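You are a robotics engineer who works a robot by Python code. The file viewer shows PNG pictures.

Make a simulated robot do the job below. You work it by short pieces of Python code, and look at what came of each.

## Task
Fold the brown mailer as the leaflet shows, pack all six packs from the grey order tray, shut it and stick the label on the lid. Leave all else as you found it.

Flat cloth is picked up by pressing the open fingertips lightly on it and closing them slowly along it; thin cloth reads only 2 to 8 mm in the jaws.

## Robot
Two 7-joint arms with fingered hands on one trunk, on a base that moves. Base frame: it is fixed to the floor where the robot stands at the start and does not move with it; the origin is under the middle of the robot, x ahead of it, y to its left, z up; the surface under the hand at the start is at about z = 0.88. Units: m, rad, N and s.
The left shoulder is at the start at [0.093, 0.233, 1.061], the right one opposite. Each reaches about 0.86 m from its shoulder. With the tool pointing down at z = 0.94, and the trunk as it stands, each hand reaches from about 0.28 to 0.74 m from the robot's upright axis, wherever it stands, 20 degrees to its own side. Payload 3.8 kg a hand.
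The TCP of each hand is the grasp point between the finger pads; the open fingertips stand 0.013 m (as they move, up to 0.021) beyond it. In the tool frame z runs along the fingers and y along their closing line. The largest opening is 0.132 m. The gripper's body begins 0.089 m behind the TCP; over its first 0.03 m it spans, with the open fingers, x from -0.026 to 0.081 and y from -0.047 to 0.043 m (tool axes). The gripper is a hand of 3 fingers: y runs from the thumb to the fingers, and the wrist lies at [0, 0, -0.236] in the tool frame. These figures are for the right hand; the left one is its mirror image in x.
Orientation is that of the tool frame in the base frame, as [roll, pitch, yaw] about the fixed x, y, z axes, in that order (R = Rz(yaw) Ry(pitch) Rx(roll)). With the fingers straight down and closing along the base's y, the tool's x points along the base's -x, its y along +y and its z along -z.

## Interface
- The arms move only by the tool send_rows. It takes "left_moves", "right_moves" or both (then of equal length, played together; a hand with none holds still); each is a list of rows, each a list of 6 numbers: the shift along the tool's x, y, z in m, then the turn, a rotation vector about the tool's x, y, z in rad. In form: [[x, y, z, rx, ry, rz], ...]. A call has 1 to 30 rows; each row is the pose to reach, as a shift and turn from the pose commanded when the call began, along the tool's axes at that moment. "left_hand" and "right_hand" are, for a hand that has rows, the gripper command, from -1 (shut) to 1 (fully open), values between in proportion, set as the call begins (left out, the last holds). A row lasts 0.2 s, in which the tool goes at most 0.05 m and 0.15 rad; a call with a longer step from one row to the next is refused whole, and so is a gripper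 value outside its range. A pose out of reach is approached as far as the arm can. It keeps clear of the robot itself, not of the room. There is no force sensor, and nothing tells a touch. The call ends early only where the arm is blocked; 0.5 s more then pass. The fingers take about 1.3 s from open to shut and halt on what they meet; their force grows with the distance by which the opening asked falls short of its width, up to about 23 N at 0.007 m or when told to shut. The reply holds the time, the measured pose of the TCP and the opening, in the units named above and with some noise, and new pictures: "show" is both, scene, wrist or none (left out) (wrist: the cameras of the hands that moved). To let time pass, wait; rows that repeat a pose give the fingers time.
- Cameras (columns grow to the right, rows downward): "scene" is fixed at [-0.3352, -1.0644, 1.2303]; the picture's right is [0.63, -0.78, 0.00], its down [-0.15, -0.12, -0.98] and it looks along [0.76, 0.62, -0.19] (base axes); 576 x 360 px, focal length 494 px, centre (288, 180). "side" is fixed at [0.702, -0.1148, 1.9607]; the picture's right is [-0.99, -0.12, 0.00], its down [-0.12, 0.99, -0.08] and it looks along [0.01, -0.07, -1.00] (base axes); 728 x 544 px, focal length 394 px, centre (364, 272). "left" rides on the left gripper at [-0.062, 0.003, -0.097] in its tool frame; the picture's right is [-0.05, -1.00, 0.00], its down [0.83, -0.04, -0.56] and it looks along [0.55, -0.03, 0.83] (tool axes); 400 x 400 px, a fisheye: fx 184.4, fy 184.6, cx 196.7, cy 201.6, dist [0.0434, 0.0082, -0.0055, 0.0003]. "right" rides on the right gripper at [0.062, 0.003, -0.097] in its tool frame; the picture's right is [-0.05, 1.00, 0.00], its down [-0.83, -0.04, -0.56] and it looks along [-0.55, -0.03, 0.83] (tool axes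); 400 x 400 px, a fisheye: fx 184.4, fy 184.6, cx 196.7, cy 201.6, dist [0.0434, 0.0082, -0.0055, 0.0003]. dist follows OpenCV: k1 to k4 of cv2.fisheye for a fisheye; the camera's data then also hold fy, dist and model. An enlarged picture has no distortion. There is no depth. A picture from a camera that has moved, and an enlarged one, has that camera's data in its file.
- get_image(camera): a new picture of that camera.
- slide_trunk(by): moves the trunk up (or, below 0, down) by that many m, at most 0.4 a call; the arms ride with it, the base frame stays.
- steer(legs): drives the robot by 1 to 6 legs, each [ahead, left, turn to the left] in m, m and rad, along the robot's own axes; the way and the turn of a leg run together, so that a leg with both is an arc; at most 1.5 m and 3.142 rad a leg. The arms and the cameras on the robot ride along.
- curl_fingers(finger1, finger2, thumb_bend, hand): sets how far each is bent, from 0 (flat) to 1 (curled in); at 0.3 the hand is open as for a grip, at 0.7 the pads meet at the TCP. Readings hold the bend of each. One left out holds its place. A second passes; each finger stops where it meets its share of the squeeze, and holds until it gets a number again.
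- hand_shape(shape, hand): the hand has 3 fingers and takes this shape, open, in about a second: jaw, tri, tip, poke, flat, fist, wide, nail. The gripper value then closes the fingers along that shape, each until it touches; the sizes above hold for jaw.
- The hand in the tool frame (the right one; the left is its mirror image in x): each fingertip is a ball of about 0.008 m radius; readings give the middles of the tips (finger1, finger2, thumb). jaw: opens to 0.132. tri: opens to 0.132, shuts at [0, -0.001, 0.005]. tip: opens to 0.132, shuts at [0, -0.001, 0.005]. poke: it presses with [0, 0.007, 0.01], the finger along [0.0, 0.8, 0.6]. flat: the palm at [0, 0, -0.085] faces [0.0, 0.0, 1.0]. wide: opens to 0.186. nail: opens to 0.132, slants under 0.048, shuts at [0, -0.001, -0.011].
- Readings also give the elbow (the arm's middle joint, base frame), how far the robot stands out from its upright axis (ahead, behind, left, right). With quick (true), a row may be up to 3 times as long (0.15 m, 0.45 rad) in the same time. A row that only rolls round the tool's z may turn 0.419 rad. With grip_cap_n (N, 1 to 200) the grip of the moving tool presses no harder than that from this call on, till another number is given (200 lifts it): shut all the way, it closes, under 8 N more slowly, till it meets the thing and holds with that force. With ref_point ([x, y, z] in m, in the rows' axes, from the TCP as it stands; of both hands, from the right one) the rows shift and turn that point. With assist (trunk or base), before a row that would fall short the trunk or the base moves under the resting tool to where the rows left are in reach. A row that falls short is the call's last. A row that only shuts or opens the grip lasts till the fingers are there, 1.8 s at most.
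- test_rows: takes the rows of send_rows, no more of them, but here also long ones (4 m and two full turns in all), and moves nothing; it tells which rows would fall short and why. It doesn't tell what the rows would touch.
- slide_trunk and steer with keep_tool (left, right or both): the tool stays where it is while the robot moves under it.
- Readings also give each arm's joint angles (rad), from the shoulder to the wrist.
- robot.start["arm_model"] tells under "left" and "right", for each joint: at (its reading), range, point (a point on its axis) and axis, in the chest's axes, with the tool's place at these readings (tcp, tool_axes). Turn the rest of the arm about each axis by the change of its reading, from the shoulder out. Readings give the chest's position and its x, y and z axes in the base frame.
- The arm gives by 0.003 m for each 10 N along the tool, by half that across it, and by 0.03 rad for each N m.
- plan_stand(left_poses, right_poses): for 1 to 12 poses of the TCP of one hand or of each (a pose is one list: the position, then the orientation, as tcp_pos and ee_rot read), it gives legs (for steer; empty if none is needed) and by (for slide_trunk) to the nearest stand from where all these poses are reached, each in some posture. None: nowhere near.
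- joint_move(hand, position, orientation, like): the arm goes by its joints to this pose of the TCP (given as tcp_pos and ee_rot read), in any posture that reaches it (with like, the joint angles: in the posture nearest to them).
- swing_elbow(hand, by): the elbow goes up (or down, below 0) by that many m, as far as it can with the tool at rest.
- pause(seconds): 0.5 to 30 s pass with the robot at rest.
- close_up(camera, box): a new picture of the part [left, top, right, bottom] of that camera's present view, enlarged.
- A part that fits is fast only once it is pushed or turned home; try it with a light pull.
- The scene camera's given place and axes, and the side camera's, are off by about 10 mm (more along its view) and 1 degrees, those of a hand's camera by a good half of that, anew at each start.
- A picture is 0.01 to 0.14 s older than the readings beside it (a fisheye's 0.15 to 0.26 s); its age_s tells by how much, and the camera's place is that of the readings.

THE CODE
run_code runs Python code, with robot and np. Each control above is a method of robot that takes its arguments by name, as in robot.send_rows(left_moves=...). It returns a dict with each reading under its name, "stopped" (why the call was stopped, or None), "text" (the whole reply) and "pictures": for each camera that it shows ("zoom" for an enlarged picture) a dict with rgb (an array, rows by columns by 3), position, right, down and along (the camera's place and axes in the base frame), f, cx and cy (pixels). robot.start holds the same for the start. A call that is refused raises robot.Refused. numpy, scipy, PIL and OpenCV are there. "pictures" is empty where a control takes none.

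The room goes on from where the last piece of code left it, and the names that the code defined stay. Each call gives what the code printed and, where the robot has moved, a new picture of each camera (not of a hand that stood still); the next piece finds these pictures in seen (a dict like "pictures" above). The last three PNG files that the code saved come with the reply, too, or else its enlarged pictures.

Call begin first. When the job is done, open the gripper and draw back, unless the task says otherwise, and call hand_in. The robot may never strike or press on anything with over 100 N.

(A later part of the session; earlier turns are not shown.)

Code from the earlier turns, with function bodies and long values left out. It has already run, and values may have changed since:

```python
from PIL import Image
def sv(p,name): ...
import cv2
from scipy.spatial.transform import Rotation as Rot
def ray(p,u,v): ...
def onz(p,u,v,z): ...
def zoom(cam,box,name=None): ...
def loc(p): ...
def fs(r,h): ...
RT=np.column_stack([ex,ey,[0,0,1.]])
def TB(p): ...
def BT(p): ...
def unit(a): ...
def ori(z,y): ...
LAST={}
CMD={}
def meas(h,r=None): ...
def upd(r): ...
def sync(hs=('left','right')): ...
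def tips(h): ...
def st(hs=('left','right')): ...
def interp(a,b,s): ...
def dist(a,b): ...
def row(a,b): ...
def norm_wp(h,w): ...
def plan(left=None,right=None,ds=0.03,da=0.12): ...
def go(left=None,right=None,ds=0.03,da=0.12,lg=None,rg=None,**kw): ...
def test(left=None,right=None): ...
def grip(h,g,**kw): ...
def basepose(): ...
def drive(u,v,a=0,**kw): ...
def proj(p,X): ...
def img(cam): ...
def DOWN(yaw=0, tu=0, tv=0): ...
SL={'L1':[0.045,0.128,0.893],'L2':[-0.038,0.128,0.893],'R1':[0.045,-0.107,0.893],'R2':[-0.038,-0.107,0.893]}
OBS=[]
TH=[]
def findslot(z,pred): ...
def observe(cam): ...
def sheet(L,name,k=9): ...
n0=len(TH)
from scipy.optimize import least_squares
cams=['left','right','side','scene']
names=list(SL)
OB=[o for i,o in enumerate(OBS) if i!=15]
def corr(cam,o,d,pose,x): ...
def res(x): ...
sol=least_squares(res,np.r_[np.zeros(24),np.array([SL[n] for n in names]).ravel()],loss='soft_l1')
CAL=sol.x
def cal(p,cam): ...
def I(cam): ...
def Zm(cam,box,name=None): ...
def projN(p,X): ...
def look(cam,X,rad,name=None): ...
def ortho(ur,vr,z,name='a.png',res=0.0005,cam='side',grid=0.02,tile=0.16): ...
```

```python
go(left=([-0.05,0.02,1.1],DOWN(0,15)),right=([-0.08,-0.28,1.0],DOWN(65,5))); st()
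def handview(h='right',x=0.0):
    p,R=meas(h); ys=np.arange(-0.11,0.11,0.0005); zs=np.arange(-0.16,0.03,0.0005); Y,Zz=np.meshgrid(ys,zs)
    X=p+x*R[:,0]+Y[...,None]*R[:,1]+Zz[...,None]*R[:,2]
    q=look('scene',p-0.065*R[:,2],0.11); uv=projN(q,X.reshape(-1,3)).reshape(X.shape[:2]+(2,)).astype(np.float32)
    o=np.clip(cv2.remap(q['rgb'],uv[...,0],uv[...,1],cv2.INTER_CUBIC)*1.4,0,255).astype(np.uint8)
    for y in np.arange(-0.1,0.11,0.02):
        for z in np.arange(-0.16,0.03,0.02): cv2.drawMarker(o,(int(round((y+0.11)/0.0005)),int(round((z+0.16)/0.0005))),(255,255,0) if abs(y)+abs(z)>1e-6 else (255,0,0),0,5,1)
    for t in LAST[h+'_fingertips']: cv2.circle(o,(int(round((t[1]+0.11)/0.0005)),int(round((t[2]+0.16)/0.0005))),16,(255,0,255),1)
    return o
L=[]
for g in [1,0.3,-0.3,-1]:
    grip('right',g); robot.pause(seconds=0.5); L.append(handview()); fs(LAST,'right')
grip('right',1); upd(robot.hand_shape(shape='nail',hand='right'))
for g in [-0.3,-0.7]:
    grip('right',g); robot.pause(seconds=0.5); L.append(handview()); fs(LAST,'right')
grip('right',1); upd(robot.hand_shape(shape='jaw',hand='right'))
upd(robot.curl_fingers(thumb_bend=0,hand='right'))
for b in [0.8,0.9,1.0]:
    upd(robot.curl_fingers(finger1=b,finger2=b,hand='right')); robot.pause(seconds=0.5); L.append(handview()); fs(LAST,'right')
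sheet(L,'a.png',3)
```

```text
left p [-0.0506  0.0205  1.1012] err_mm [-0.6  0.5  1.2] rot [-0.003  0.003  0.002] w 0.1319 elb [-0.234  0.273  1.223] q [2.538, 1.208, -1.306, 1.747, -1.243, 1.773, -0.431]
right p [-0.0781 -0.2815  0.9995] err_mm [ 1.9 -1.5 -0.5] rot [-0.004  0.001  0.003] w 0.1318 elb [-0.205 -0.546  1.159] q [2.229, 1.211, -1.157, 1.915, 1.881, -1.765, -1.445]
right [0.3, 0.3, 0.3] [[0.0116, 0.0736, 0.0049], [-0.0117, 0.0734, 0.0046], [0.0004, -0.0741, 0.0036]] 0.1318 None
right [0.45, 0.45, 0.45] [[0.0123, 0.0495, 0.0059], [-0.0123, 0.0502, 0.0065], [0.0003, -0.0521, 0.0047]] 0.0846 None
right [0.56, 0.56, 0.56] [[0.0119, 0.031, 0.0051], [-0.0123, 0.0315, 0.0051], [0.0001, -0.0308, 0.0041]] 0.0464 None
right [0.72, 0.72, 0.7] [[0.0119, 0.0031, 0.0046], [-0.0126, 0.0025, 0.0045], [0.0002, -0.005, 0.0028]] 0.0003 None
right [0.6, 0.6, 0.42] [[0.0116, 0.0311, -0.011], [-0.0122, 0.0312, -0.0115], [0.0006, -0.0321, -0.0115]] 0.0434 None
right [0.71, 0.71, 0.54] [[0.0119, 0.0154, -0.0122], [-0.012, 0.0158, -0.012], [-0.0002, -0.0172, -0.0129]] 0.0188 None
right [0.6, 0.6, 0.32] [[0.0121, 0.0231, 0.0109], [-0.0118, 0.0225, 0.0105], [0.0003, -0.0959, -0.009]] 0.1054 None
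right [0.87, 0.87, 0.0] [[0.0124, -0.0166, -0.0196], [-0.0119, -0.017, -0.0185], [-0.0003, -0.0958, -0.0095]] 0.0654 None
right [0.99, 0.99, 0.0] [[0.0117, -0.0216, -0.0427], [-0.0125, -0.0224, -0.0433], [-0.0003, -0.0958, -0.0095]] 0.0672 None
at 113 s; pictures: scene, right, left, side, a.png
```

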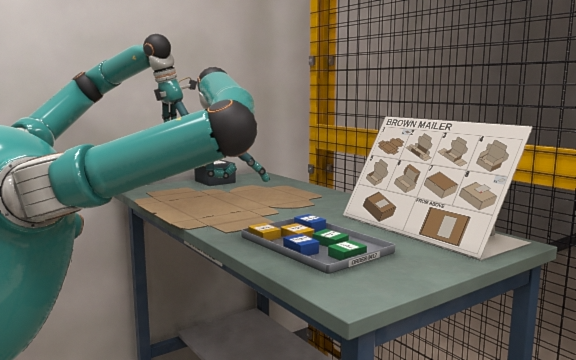

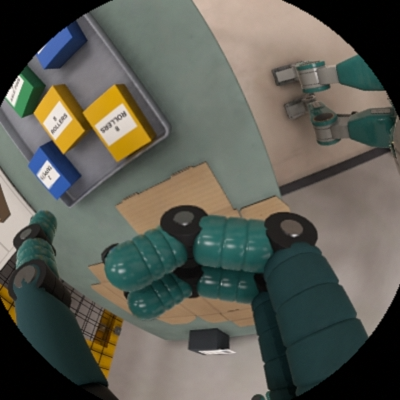

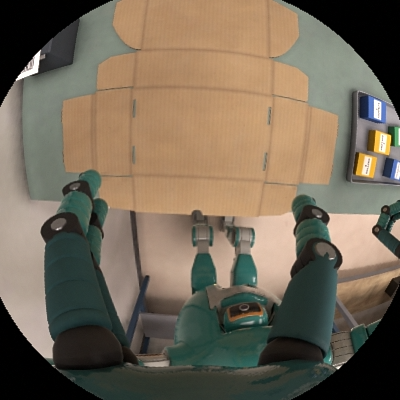

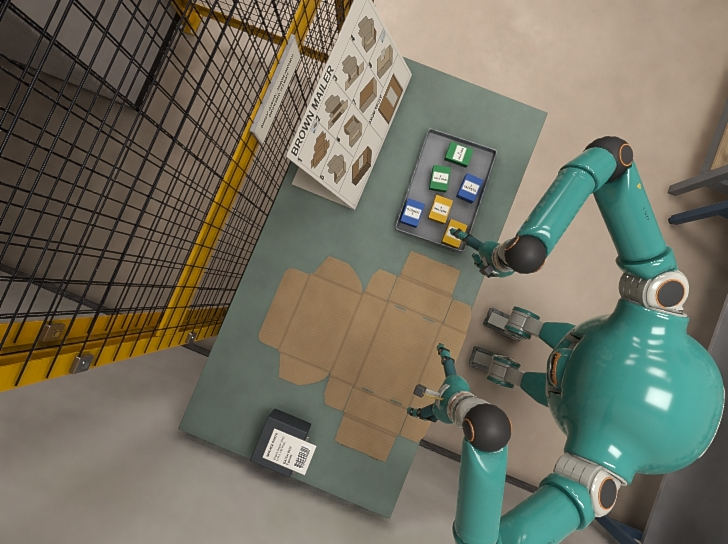

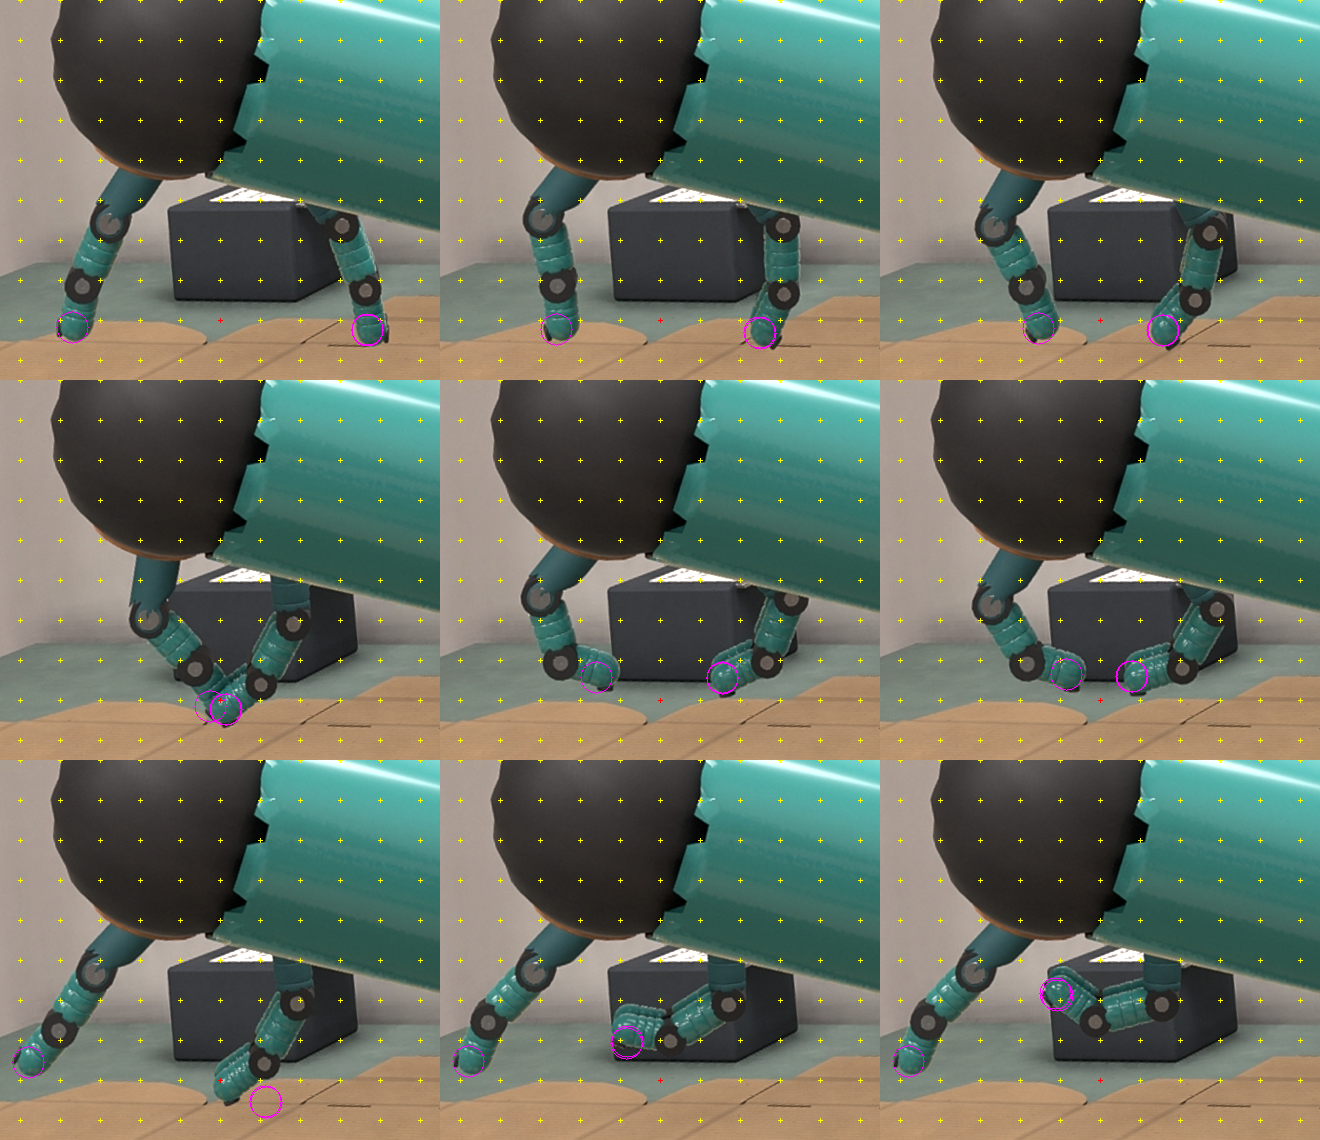

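```python
TK=0.003; ZT=0.8835; HB,HW=0.0785,0.1245
def mir(P): return [(u,-v) for u,v in P]
ear=[(0.003,0.1215),(0.070,0.1215),(0.067,0.171),(0.055,0.195),(0.006,0.195),(0.003,0.192)]
flap=[(0.1545,0.1135),(0.297,0.1135),(0.276,0.177),(0.218,0.177),(0.185,0.156),(0.165,0.138),(0.157,0.125)]
# name: (parent, hinge point, direction in which the panel extends, polygon)
PAN={'base':(None,None,None,[(-HB,-HW),(HB,-HW),(HB,HW),(-HB,HW)]),
 'front':('base',(-HB,0),(-1,0),[(-HB,-.1215),(-.1505,-.1215),(-.1505,.1215),(-HB,.1215)]),
 'back':('base',(HB,0),(1,0),[(HB,-.1215),(.1515,-.1215),(.1515,.1215),(HB,.1215)]),
 'lid':('back',(.1515,0),(1,0),[(.1515,-.1135),(.3045,-.1135),(.3045,.1135),(.1515,.1135)]),
 'tuck':('lid',(.3045,0),(1,0),[(.3045,-.109),(.355,-.109),(.366,-.103),(.371,-.09),(.371,.09),(.366,.103),(.355,.109),(.3045,.109)])}
for s,n in((1,'L'),(-1,'R')):
    m=lambda P:[(u,s*v) for u,v in P]
    PAN['earF'+n]=('front',(0,s*.1215),(0,s),m([(-HB-a,b) for a,b in ear]))
    PAN['earB'+n]=('back',(0,s*.1215),(0,s),m([(HB+a,b) for a,b in ear]))
    PAN['flap'+n]=('lid',(0,s*.1135),(0,s),m(flap))
    PAN['side'+n]=('base',(0,s*HW),(0,s),m([(-.08,HW),(.08,HW),(.08,.1968),(-.08,.1968)]))
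    PAN['spine'+n]=('side'+n,(0,s*.1968),(0,s),m([(-.076,.1968),(.076,.1968),(.076,.2033),(-.076,.2033)]))
    PAN['inner'+n]=('spine'+n,(0,s*.2033),(0,s),m([(-.076,.2033),(.076,.2033),(.073,.2738),(-.073,.2738)]))
BOX=dict(u=0.002,v=0.0152,yaw=0.0); ANG={k:0.0 for k in PAN}
def RB(box=None): return Rot.from_euler('z',(box or BOX)['yaw'],degrees=True).as_matrix()
def tf(n,ang=None,box=None):
    ang={**ANG,**(ang or {})}; box=box or BOX
    if n=='base': return RB(box),np.array([box['u'],box['v'],ZT+TK/2+box.get('dz',0)])
    par,hp,d,_=PAN[n]; Rp,tp=tf(par,ang,box); hp=np.r_[hp,0.]; ax=np.cross(np.r_[d,0.],[0,0,1.])
    Rh=Rot.from_rotvec(ax*np.radians(ang[n])).as_matrix()
    return Rp@Rh, tp+Rp@(hp-Rh@hp)
def pt(n,u,v,w=0,**ang):
    R,t=tf(n,ang); return R@np.array([u,v,w])+t
def B(u,v,h=0): return RB()@np.array([u,v,h])+np.array([BOX['u'],BOX['v'],ZT])
def overlay(p,ang=None,only=None,gain=1.3,box=None):
    o=np.clip(p['rgb']*gain,0,255).astype(np.uint8).copy()
    for n in (only or PAN):
        R,t=tf(n,ang,box); P=np.array([R@np.r_[q,0]+t for q in PAN[n][3]]); 
        Q=np.vstack([np.linspace(P[i],P[(i+1)%len(P)],8) for i in range(len(P))]); uv=projN(p,Q)
        if np.abs(uv).max()<5000: cv2.polylines(o,[np.round(uv*8).astype(np.int32)],True,(0,255,255),1,cv2.LINE_AA,3)
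    return o
def save(a,name): Image.fromarray(a).save(name)
def views(X=None,rad=0.2,ov=False,name='a.png'):
    X=B(0,0,0.04) if X is None else X
    a=look('scene',X,rad*0.8); b=look('side',X,rad)
    f=(lambda p:overlay(p)) if ov else (lambda p:np.clip(p['rgb']*1.3,0,255).astype(np.uint8))
    A=cv2.resize(f(a),(870,544),interpolation=cv2.INTER_CUBIC); save(np.hstack([A,f(b)]),name); return a,b
def at(tipT,R,tool):  # TCP pose that puts tool point at tipT
    return (np.array(tipT)-R@np.array(tool),R)
upd(robot.curl_fingers(finger1=0.8,finger2=0.8,hand='right')); upd(robot.pause(seconds=1)); fs(LAST,'right')
RL=DOWN(0,5)
go(left=([0.025,0.06,0.95],RL),lg=0.2); st(['left']); print(tips('left'))
for z in [0.903,0.900,0.898,0.896,0.894]:
    go(left=([0.025,0.06,z],RL)); upd(robot.pause(seconds=0.5)); p,_=meas('left'); print(z,p,tips('left')[:,2],LAST['left_fingertips'])
views(ov=True);
```

```text
right [0.8, 0.8, 0.0] [[0.0122, -0.0085, -0.0089], [-0.0117, -0.009, -0.0097], [-0.0003, -0.0958, -0.0095]] 0.0728 None
left p [0.0252 0.0599 0.9469] err_mm [ 0.2 -0.1 -3.1] rot [0.001 0.002 0.003] w 0.0793 elb [-0.198  0.275  1.154] q [2.238, 1.162, -1.435, 1.569, -1.347, 1.583, -0.672]
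[[0.0378 0.1072 0.9423]
 [0.0138 0.1061 0.9399]
 [0.0259 0.011  0.9426]]
0.903 [0.0264 0.0584 0.9027] [0.8981 0.8957 0.8984] [[-0.0123, 0.0473, 0.0057], [0.0118, 0.0463, 0.006], [-0.0002, -0.0489, 0.0043]]
0.9 [0.0246 0.0594 0.9009] [0.8963 0.8939 0.8966] [[-0.0123, 0.0473, 0.0057], [0.0118, 0.0463, 0.006], [-0.0002, -0.0489, 0.0043]]
0.898 [0.0243 0.0589 0.8991] [0.8945 0.8921 0.8948] [[-0.0123, 0.0473, 0.0057], [0.0126, 0.0479, 0.006], [-0.0002, -0.0489, 0.0043]]
0.896 [0.0247 0.0582 0.8968] [0.8924 0.8908 0.8923] [[-0.0123, 0.0473, 0.0057], [0.012, 0.0479, 0.0052], [-0.0002, -0.0489, 0.0043]]
0.894 [0.0249 0.0587 0.898 ] [0.8938 0.8927 0.8933] [[-0.0123, 0.0473, 0.0057], [0.0118, 0.048, 0.0048], [-0.0002, -0.0489, 0.0043]]
at 123 s; pictures: scene, right, left, side, a.png
```

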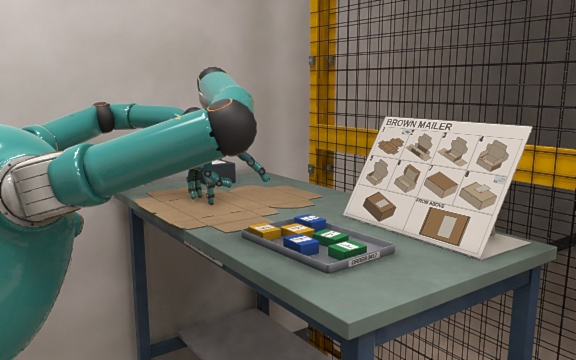

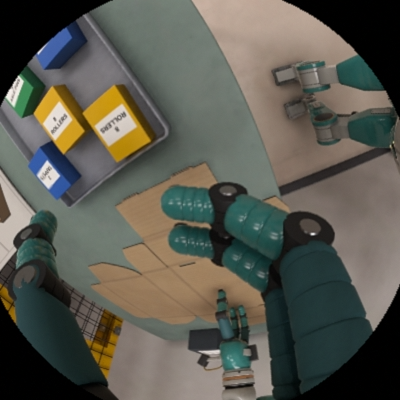

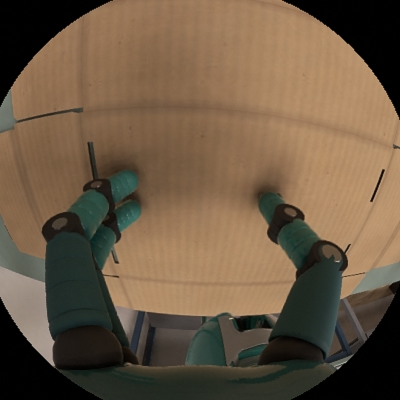

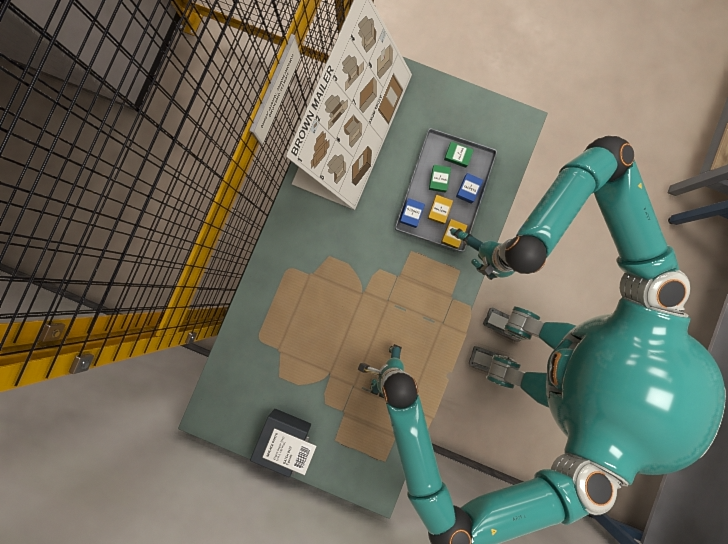

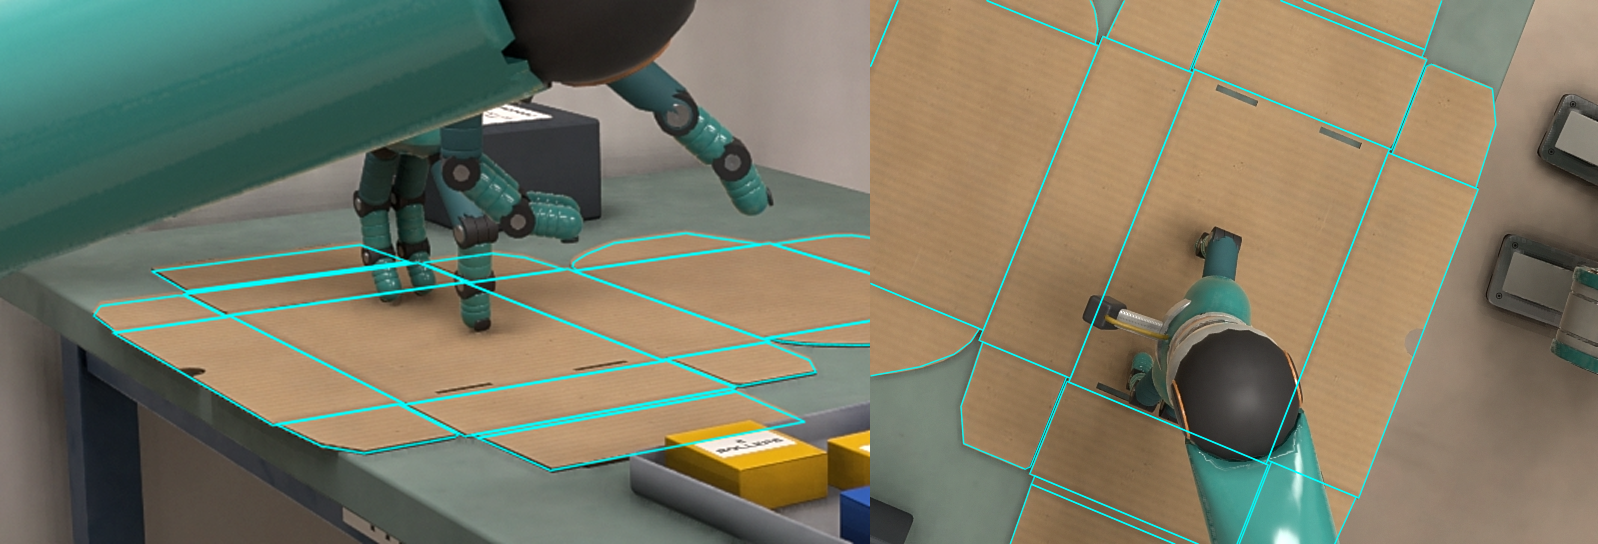

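```python
RH=DOWN(90,25); TF=np.array([0,-0.0087,-0.0093])
def wallpt(n,r,v,th,off=0.0095):
    # ball centre outside (under) wall n at distance r from its crease
    if n=='front': return pt(n,-HB-r,v,-off,front=th)
    if n=='back': return pt(n,HB+r,v,-off,back=th)
vv=-0.085
pre=[at(B(-0.175,vv,0.05),RH,TF),at(B(-0.175,vv,-0.014),RH,TF),at(B(-0.1485,vv,-0.014),RH,TF)]
arc=[at(wallpt('front',r,vv,th),RH,TF) for th,r in [(0,.069),(8,.067),(16,.062),(30,.057),(45,.055),(60,.055),(75,.055),(90,.055)]]
test(right=pre+arc);
print(BT(LAST['chest position']))
```

```text
every row is in reach
right fingertips at the last pose, as now bent (base frame): [[0.488, -0.04, 0.939], [0.494, -0.017, 0.94], [0.567, -0.05, 0.976]]
[-0.5041 -0.1323  1.0504]
at 123 s; pictures: scene, side
```

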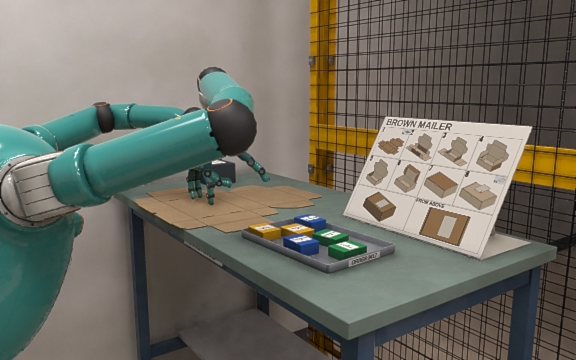

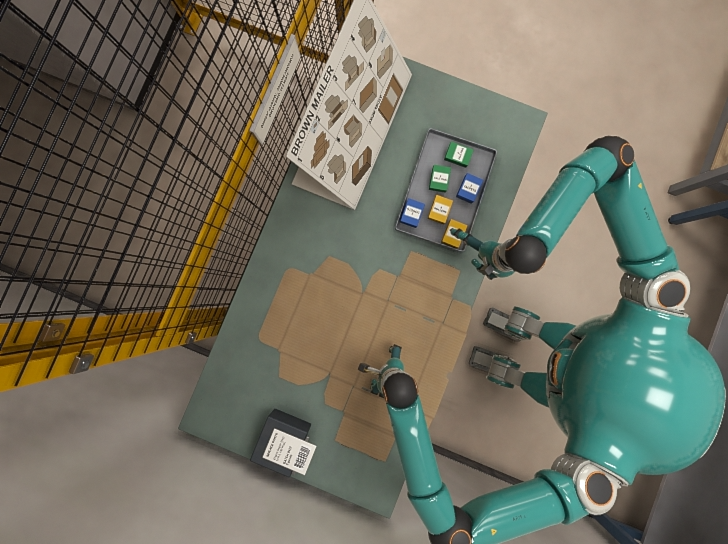

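```python
go(left=([0.025,0.06,0.892],RL))
go(right=pre[0]); go(right=pre[1],ds=0.02); go(right=pre[2],ds=0.008); upd(robot.pause(seconds=0.5)); st(); print(tips('right'))
views(B(-0.12,-0.07,0.02),0.14);
```

```text
left p [0.0239 0.059  0.8982] err_mm [-1.1 -1.   6.2] rot [0.014 0.    0.001] w 0.0799 elb [-0.197  0.277  1.133] q [2.19, 1.161, -1.477, 1.625, -1.398, 1.503, -0.637]
right p [-0.1509 -0.0706  0.8567] err_mm [-0.5 -0.8 -0.7] rot [ 0.004  0.002 -0.004] w 0.0728 elb [-0.14  -0.342  1.125] q [2.281, 0.527, -1.447, 2.107, 1.337, -1.587, -1.045]
[[-0.147  -0.0829  0.8683]
 [-0.1468 -0.059   0.8693]
 [-0.068  -0.0708  0.9057]]
at 128 s; pictures: scene, right, side, a.png
```

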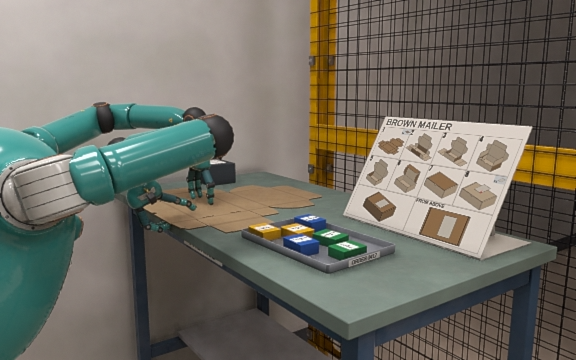

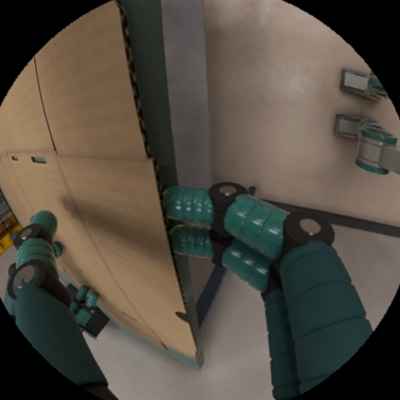

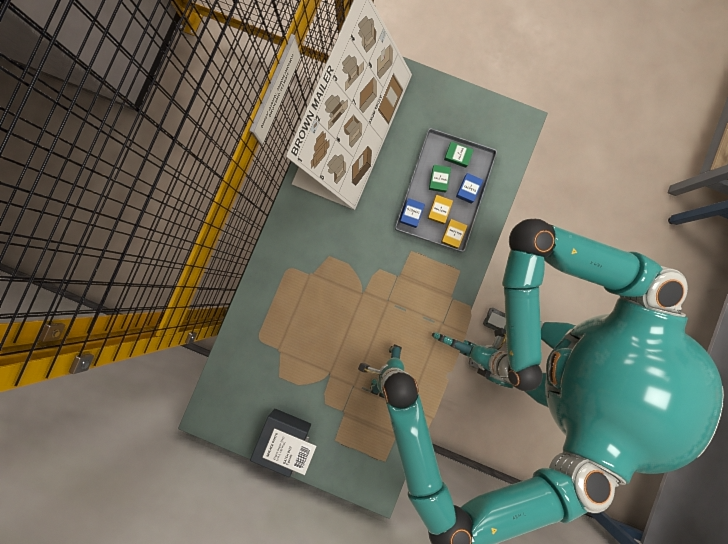

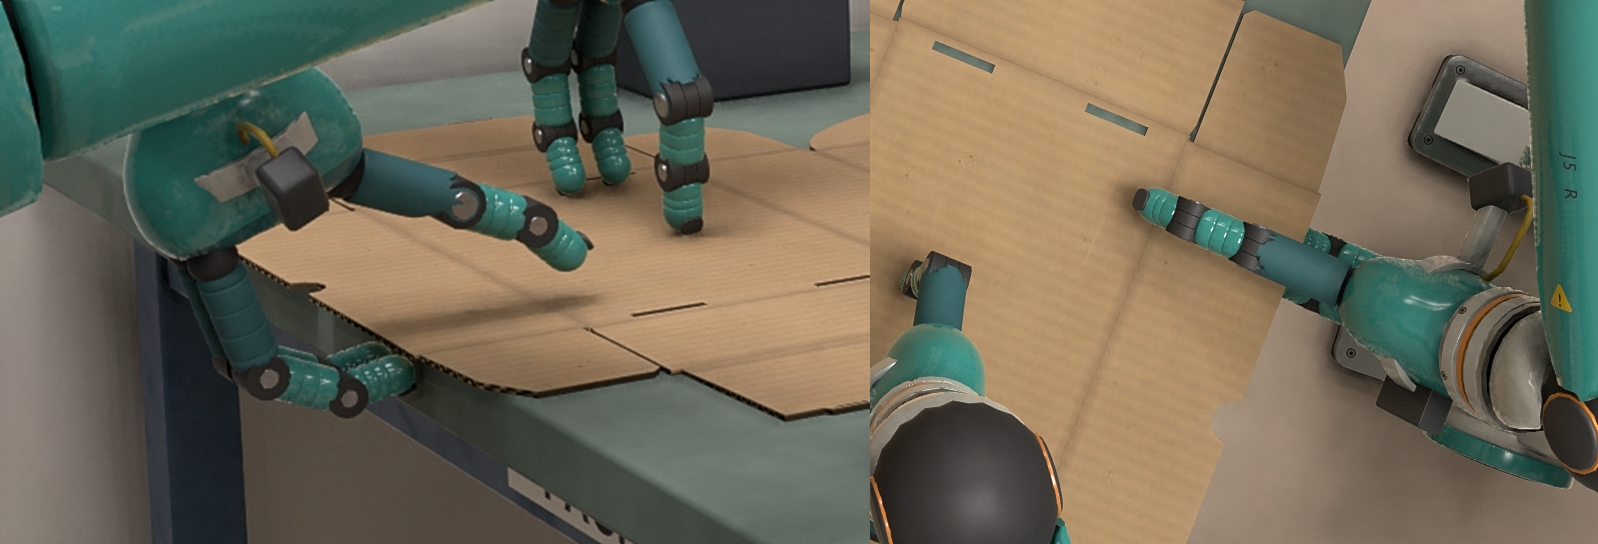

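```python
arc=[at(wallpt('front',r,vv,th),RH,TF) for th,r in [(0,.070),(8,.069),(16,.065),(30,.058),(45,.056),(60,.055)]]
go(right=arc,ds=0.008); upd(robot.pause(seconds=0.5)); st(); print(tips('right'),LAST['right_fingertips'])
ANG['front']=60
views(B(-0.08,-0.03,0.02),0.18,ov=True);
```

```text
left p [0.0258 0.0586 0.8985] err_mm [ 0.8 -1.4  6.5] rot [ 0.004 -0.006 -0.002] w 0.0795 elb [-0.195  0.279  1.137] q [2.183, 1.162, -1.475, 1.625, -1.398, 1.491, -0.642]
right p [-0.1169 -0.0722  0.9153] err_mm [-0.7 -2.4 -0.5] rot [ 0.002  0.004 -0.006] w 0.0705 elb [-0.146 -0.361  1.154] q [2.344, 0.6, -1.374, 1.998, 1.445, -1.602, -1.22]
[[-0.1115 -0.0841  0.9294]
 [-0.1125 -0.0603  0.9296]
 [-0.0339 -0.0725  0.9641]] [[0.0118, -0.0109, -0.0105], [-0.012, -0.0099, -0.0111], [-0.0003, -0.0958, -0.0095]]
at 131 s; pictures: scene, right, side, a.png
```

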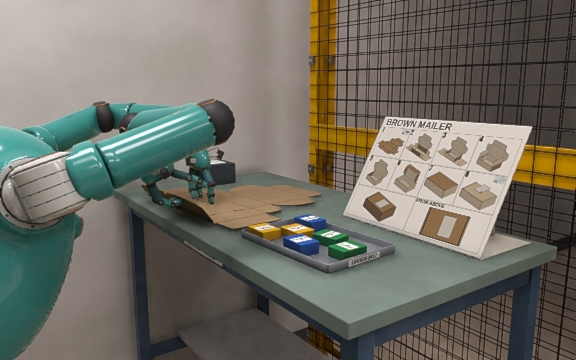

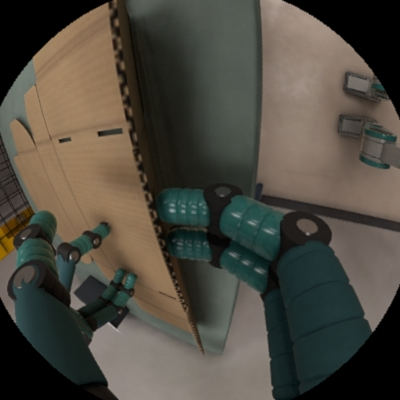

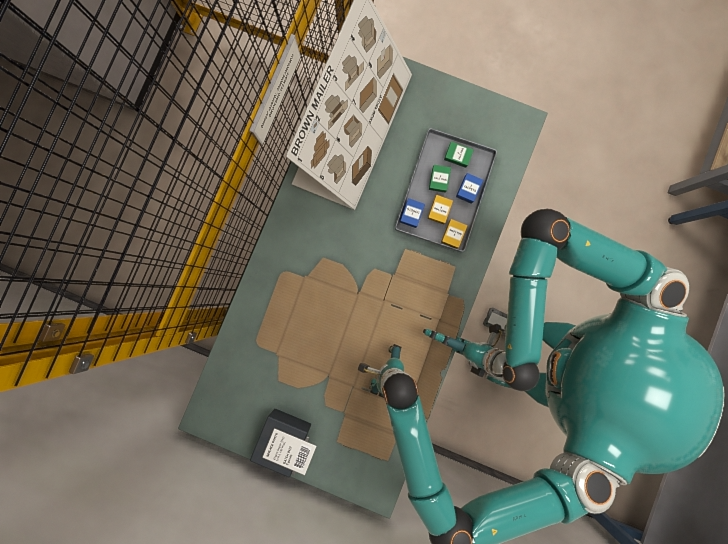

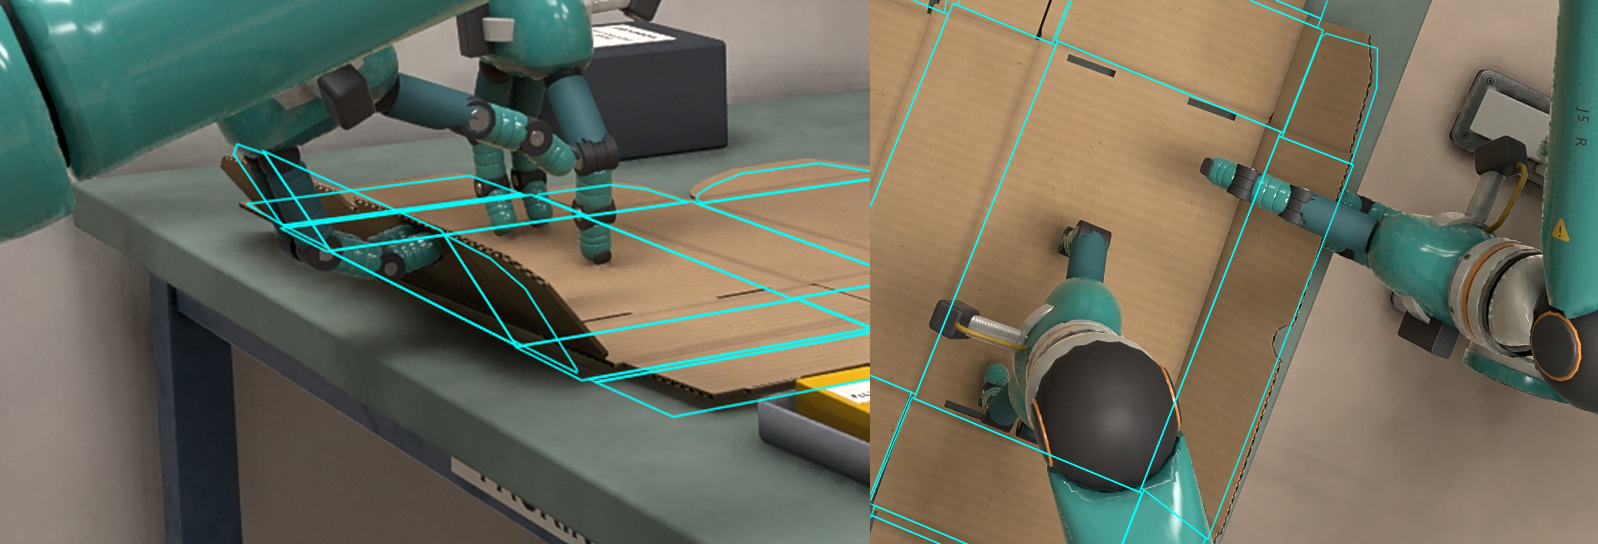

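```python
p,R=CMD['right']; go(right=[(p+[-0.03,0,-0.012],R),(p+[-0.06,0,-0.012],R)],ds=0.01); upd(robot.pause(seconds=1)); st()
a,b=views(B(-0.06,-0.03,0.02),0.18);
ortho([-0.18,0.40],[-0.32,0.32],0.8865,'b.png',res=0.0007);
```

```text
left p [0.0244 0.0583 0.8972] err_mm [-0.6 -1.7  5.2] rot [ 0.013 -0.003 -0.002] w 0.0788 elb [-0.197  0.278  1.135] q [2.183, 1.159, -1.478, 1.625, -1.401, 1.494, -0.641]
right p [-0.1764 -0.0712  0.9041] err_mm [-0.2 -1.4  0.3] rot [ 0.004  0.002 -0.004] w 0.0733 elb [-0.148 -0.337  1.155] q [2.36, 0.534, -1.356, 2.147, 1.464, -1.644, -1.009]
at 134 s; pictures: scene, right, side, a.png, b.png
```

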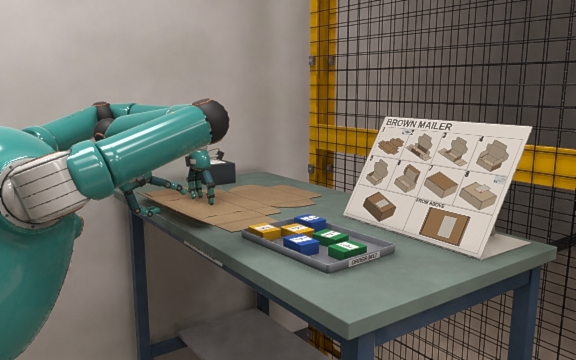

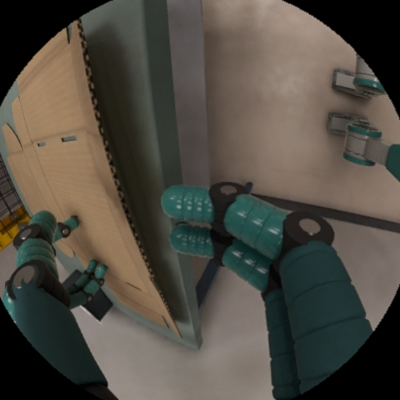

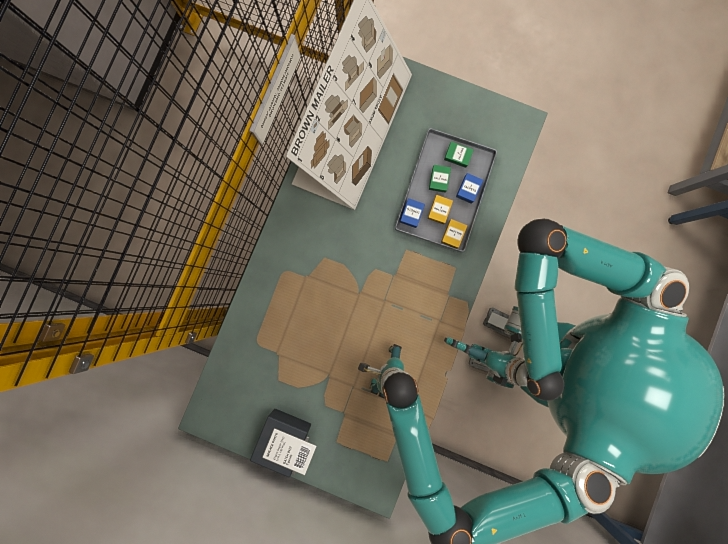

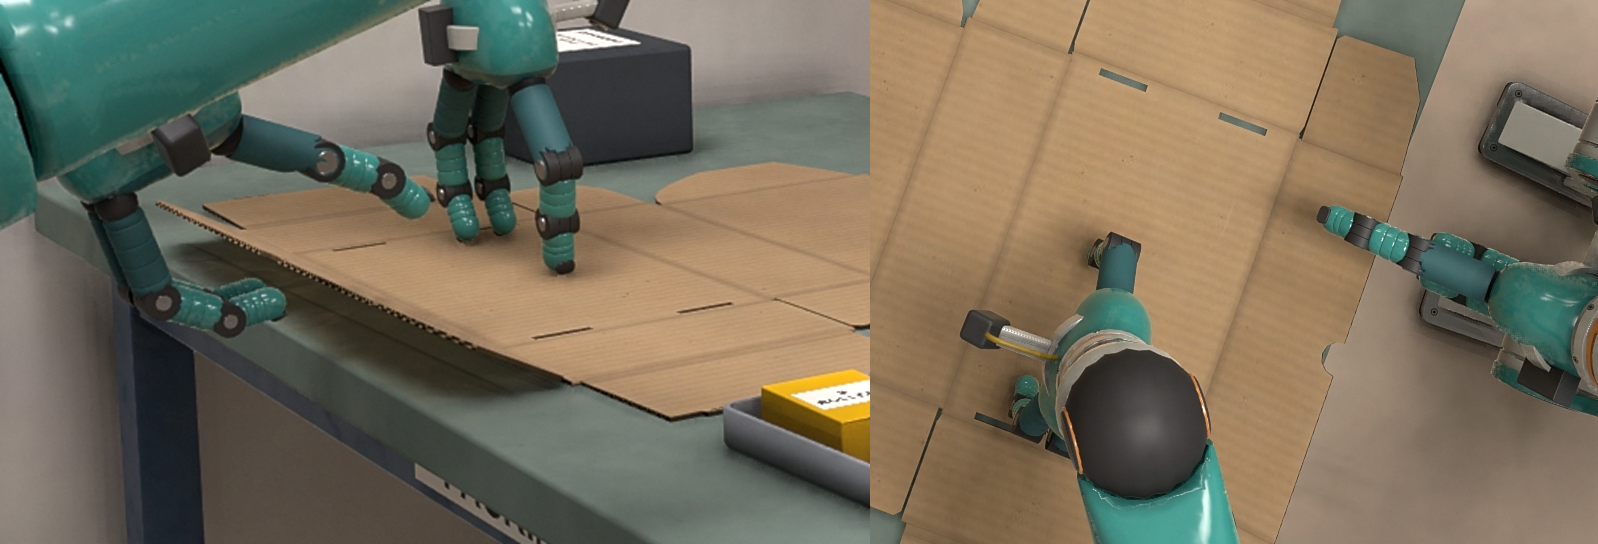

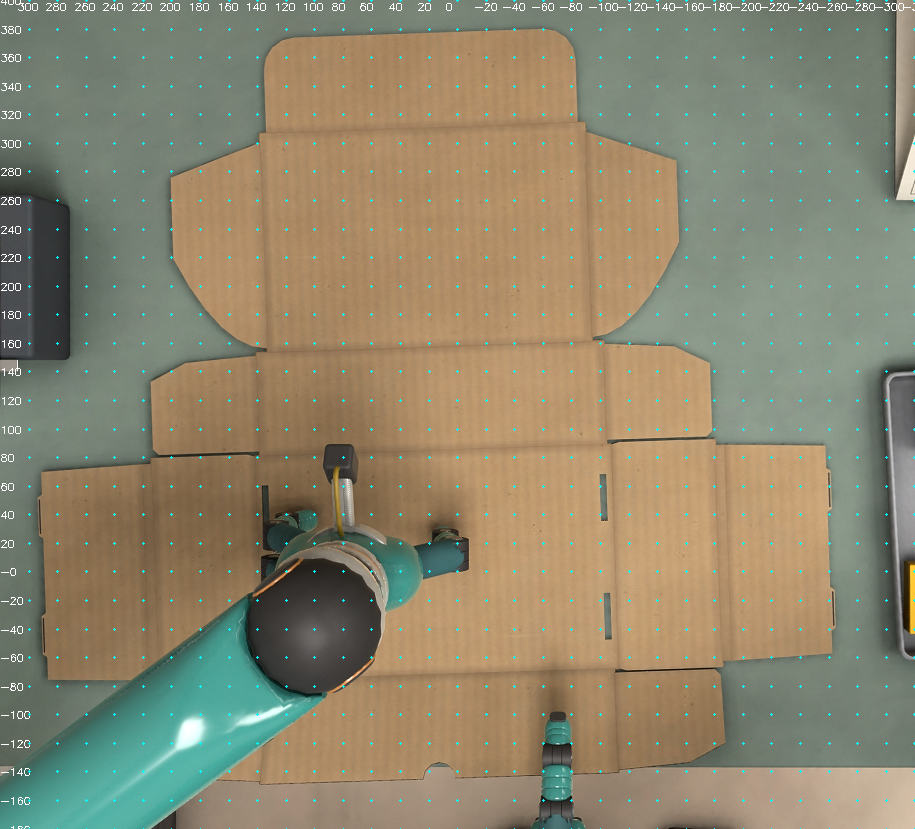

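```python
PANES=[]
def show(ps,ov=False,name='a.png',H=544,only=None):
    global PANES
    PANES=[]; L=[]; x=0
    for p in ps:
        o=overlay(p,only=only) if ov else np.clip(p['rgb']*1.3,0,255).astype(np.uint8)
        s=H/o.shape[0]; o=cv2.resize(o,(int(round(o.shape[1]*s)),H),interpolation=cv2.INTER_CUBIC); PANES.append((x,s,p)); x+=o.shape[1]; L.append(o)
    save(np.hstack(L),name)
def views(X=None,rad=0.2,ov=False,name='a.png',cams=('scene','side'),only=None):
    X=B(0,0,0.04) if X is None else X
    ps=[look(cm,X,rad*(0.8 if cm=='scene' else 1)) for cm in cams]; show(ps,ov,name,only=only); return ps
def pick(x,y):
    x0,s,p=[q for q in PANES if q[0]<=x][-1]; return ray(p,(x-x0+0.5)/s-0.5,(y+0.5)/s-0.5)
def pz(x,y,z): o,d=pick(x,y); return o+d*(z-o[2])/d[2]
def tri(*xy):
    A=np.zeros((3,3)); b=np.zeros(3)
    rs=[pick(*q) for q in xy]
    for o,d in rs: M=np.eye(3)-np.outer(d,d); A+=M; b+=M@o
    X=np.linalg.solve(A,b); print('tri',X,'res mm',[round(1000*np.linalg.norm(np.cross(X-o,d)),1) for o,d in rs]); return X
def fit(pts,free,apply=True):
    rs=[(n,np.array([u,v,0.]),pick(x,y)) for n,u,v,x,y in pts]
    def unpack(x):
        box=dict(BOX); ang=dict(ANG)
        for k,val in zip(free,x): (box if k in('u','v','yaw','dz') else ang)[k]=float(val)
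        return box,ang
    def f(x):
        box,ang=unpack(x); out=[]
        for n,q,(o,d) in rs:
            R,t=tf(n,ang,box); e=R@q+t-o; out+=list((e-d*(e@d))*1000)
        return out
    s=least_squares(f,[BOX.get(k,0) if k in('u','v','yaw','dz') else ANG[k] for k in free],x_scale=[0.001 if k in('u','v','dz') else 1 for k in free])
    box,ang=unpack(s.x); print({k:round(v,4) for k,v in zip(free,s.x.tolist())},'res',np.round(np.linalg.norm(np.reshape(s.fun,(-1,3)),axis=1),1))
    if apply: BOX.update(box); ANG.update(ang)
SLOT={'L1':(0.0415,0.1183),'L2':(-0.0415,0.1183),'R1':(0.0415,-0.1183),'R2':(-0.0415,-0.1183)}
def slotpose(which=('L1','L2','R1','R2'),cam='side',apply=True,rad=0.035):
    A=[];Q=[];T=[]
    for n in which:
        X=B(*SLOT[n],0.003); z=look(cam,X,rad); b=findslot(z,projN(z,X)[0]); t=z['rgb'].copy()
        if b is not None:
            q=onz(z,*b[1],0.8865); A.append(SLOT[n]); Q.append(q[:2]); cv2.circle(t,tuple(int(x) for x in b[1]),6,(255,0,0),-1)
        T.append(cv2.resize(t,(182,136)))
    if len(A)<2: print('slots: too few',Q); return T
    A=np.array(A);Q=np.array(Q); a=A-A.mean(0); q=Q-Q.mean(0)
    yaw=np.arctan2((a[:,0]*q[:,1]-a[:,1]*q[:,0]).sum(),(a*q).sum()); R=Rot.from_euler('z',yaw).as_matrix()[:2,:2]; t=Q.mean(0)-R@A.mean(0)
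    rs=np.linalg.norm(A@R.T+t-Q,axis=1); print('slots',len(A),t,round(np.degrees(yaw),2),'res',np.round(rs*1000,1))
    if apply and rs.max()<0.002: BOX.update(u=float(t[0]),v=float(t[1]),yaw=float(np.degrees(yaw)))
    return T
show([a,b]); 
fit([('base',.0415,-.1183,1123,80),('base',-.0415,-.1183,1243,124),('base',HB,.1215,940,409),('earFR',-HB-.055,-.195,1414,58),('front',-.1505,-.1215,1402,176),('earFL',-HB-.055,.195,155,203)],['u','v','yaw','front'])
slotpose(('R1','R2'));
```

```text
{'u': 0.0061, 'v': 0.0149, 'yaw': 2.1602, 'front': 26.8395} res [0.4 0.8 2.9 0.7 0.3 2.3]
slots 2 [0.0064 0.0147] 1.94 res [0. 0.]
at 134 s; pictures: a.png
```

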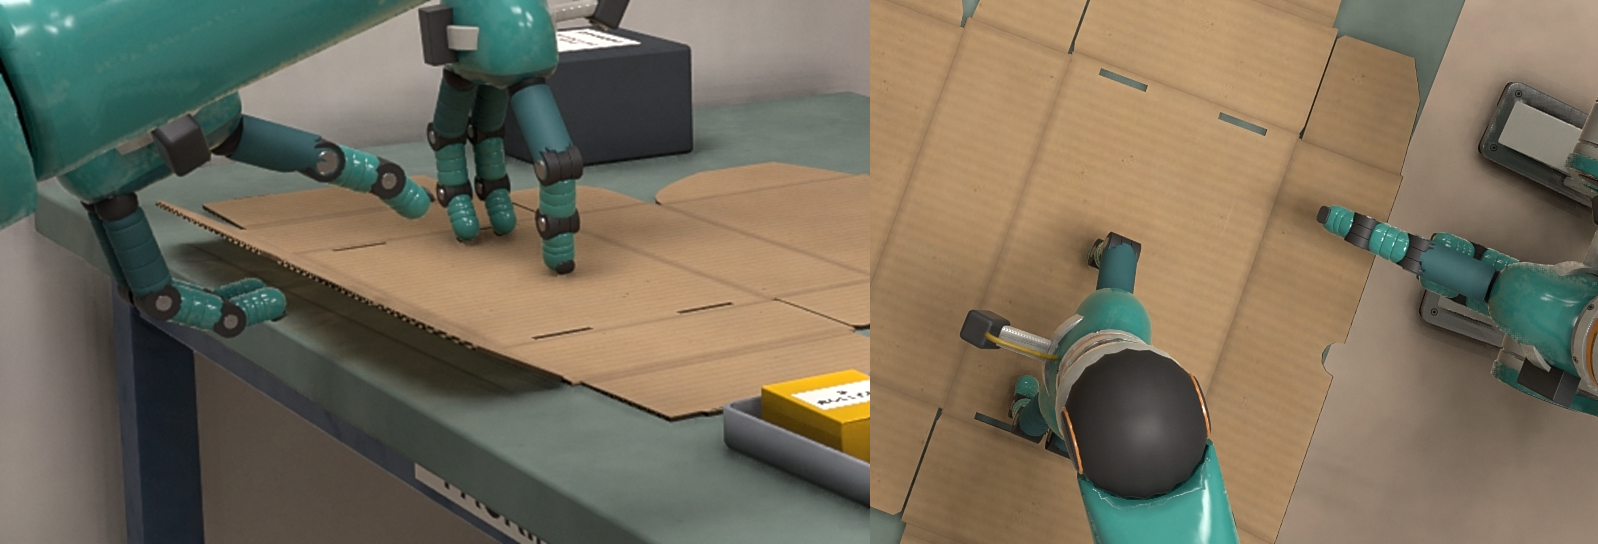

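```python
def hold(h,u,v,yaw=0,g=1,depth=0.008,tu=3,tv=0,up=0.03):
    p,R=CMD[h]
    if p[2]<ZT+up: go(**{h:(np.r_[p[:2],ZT+up+0.015],R)},ds=0.02)
    R=DOWN(BOX['yaw']+yaw,tu,tv); z=max(CMD[h][0][2],ZT+up+0.015)
    go(**{h:(np.r_[B(u,v)[:2],z],R)},**{h[0]+'g':g})
    go(**{h:(np.r_[B(u,v)[:2],0.905],R)},ds=0.025)
    go(**{h:(np.r_[B(u,v)[:2],0.8975-depth],R)},ds=0.005)
hold('left',-0.005,0.033); st(['left']); print(tips('left'))
slotpose(('R1','R2'))
RH=DOWN(90+BOX['yaw'],25)
arc=[at(wallpt('front',r,vv,th),RH,TF) for th,r in [(20,.075),(22,.057),(35,.057),(50,.057),(65,.057),(80,.057),(95,.057),(105,.057),(112,.057)]]
go(right=arc[:2],ds=0.015); go(right=arc[2:],ds=0.008); upd(robot.pause(seconds=0.5)); st(); print(LAST['right_fingertips'])
ANG['front']=112
views(B(-0.05,-0.03,0.02),0.18,ov=True);
```

```text
left p [-0.0005  0.0467  0.8952] err_mm [-0.8 -0.8  5.7] rot [ 0.006 -0.004  0.002] w 0.1315 elb [-0.199  0.281  1.134] q [2.169, 1.169, -1.452, 1.703, -1.381, 1.511, -0.536]
[[ 0.0082  0.1226  0.8908]
 [-0.0145  0.121   0.8899]
 [ 0.0025 -0.0287  0.8905]]
slots 2 [0.0063 0.0148] 1.94 res [0. 0.]
left p [-0.0002  0.0468  0.8957] err_mm [-0.5 -0.7  6.2] rot [ 0.008 -0.006  0.002] w 0.1307 elb [-0.2    0.28   1.133] q [2.166, 1.166, -1.456, 1.702, -1.384, 1.51, -0.534]
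right p [-0.0632 -0.0729  0.9334] err_mm [-2.5 -0.3  4.1] rot [ 0.007 -0.003 -0.002] w 0.0753 elb [-0.146 -0.374  1.157] q [2.328, 0.632, -1.367, 1.847, 1.428, -1.576, -1.442]
[[0.0124, -0.0071, -0.006], [-0.0118, -0.0086, -0.0086], [-0.0003, -0.0958, -0.0095]]
at 142 s; pictures: scene, right, left, side, a.png
```

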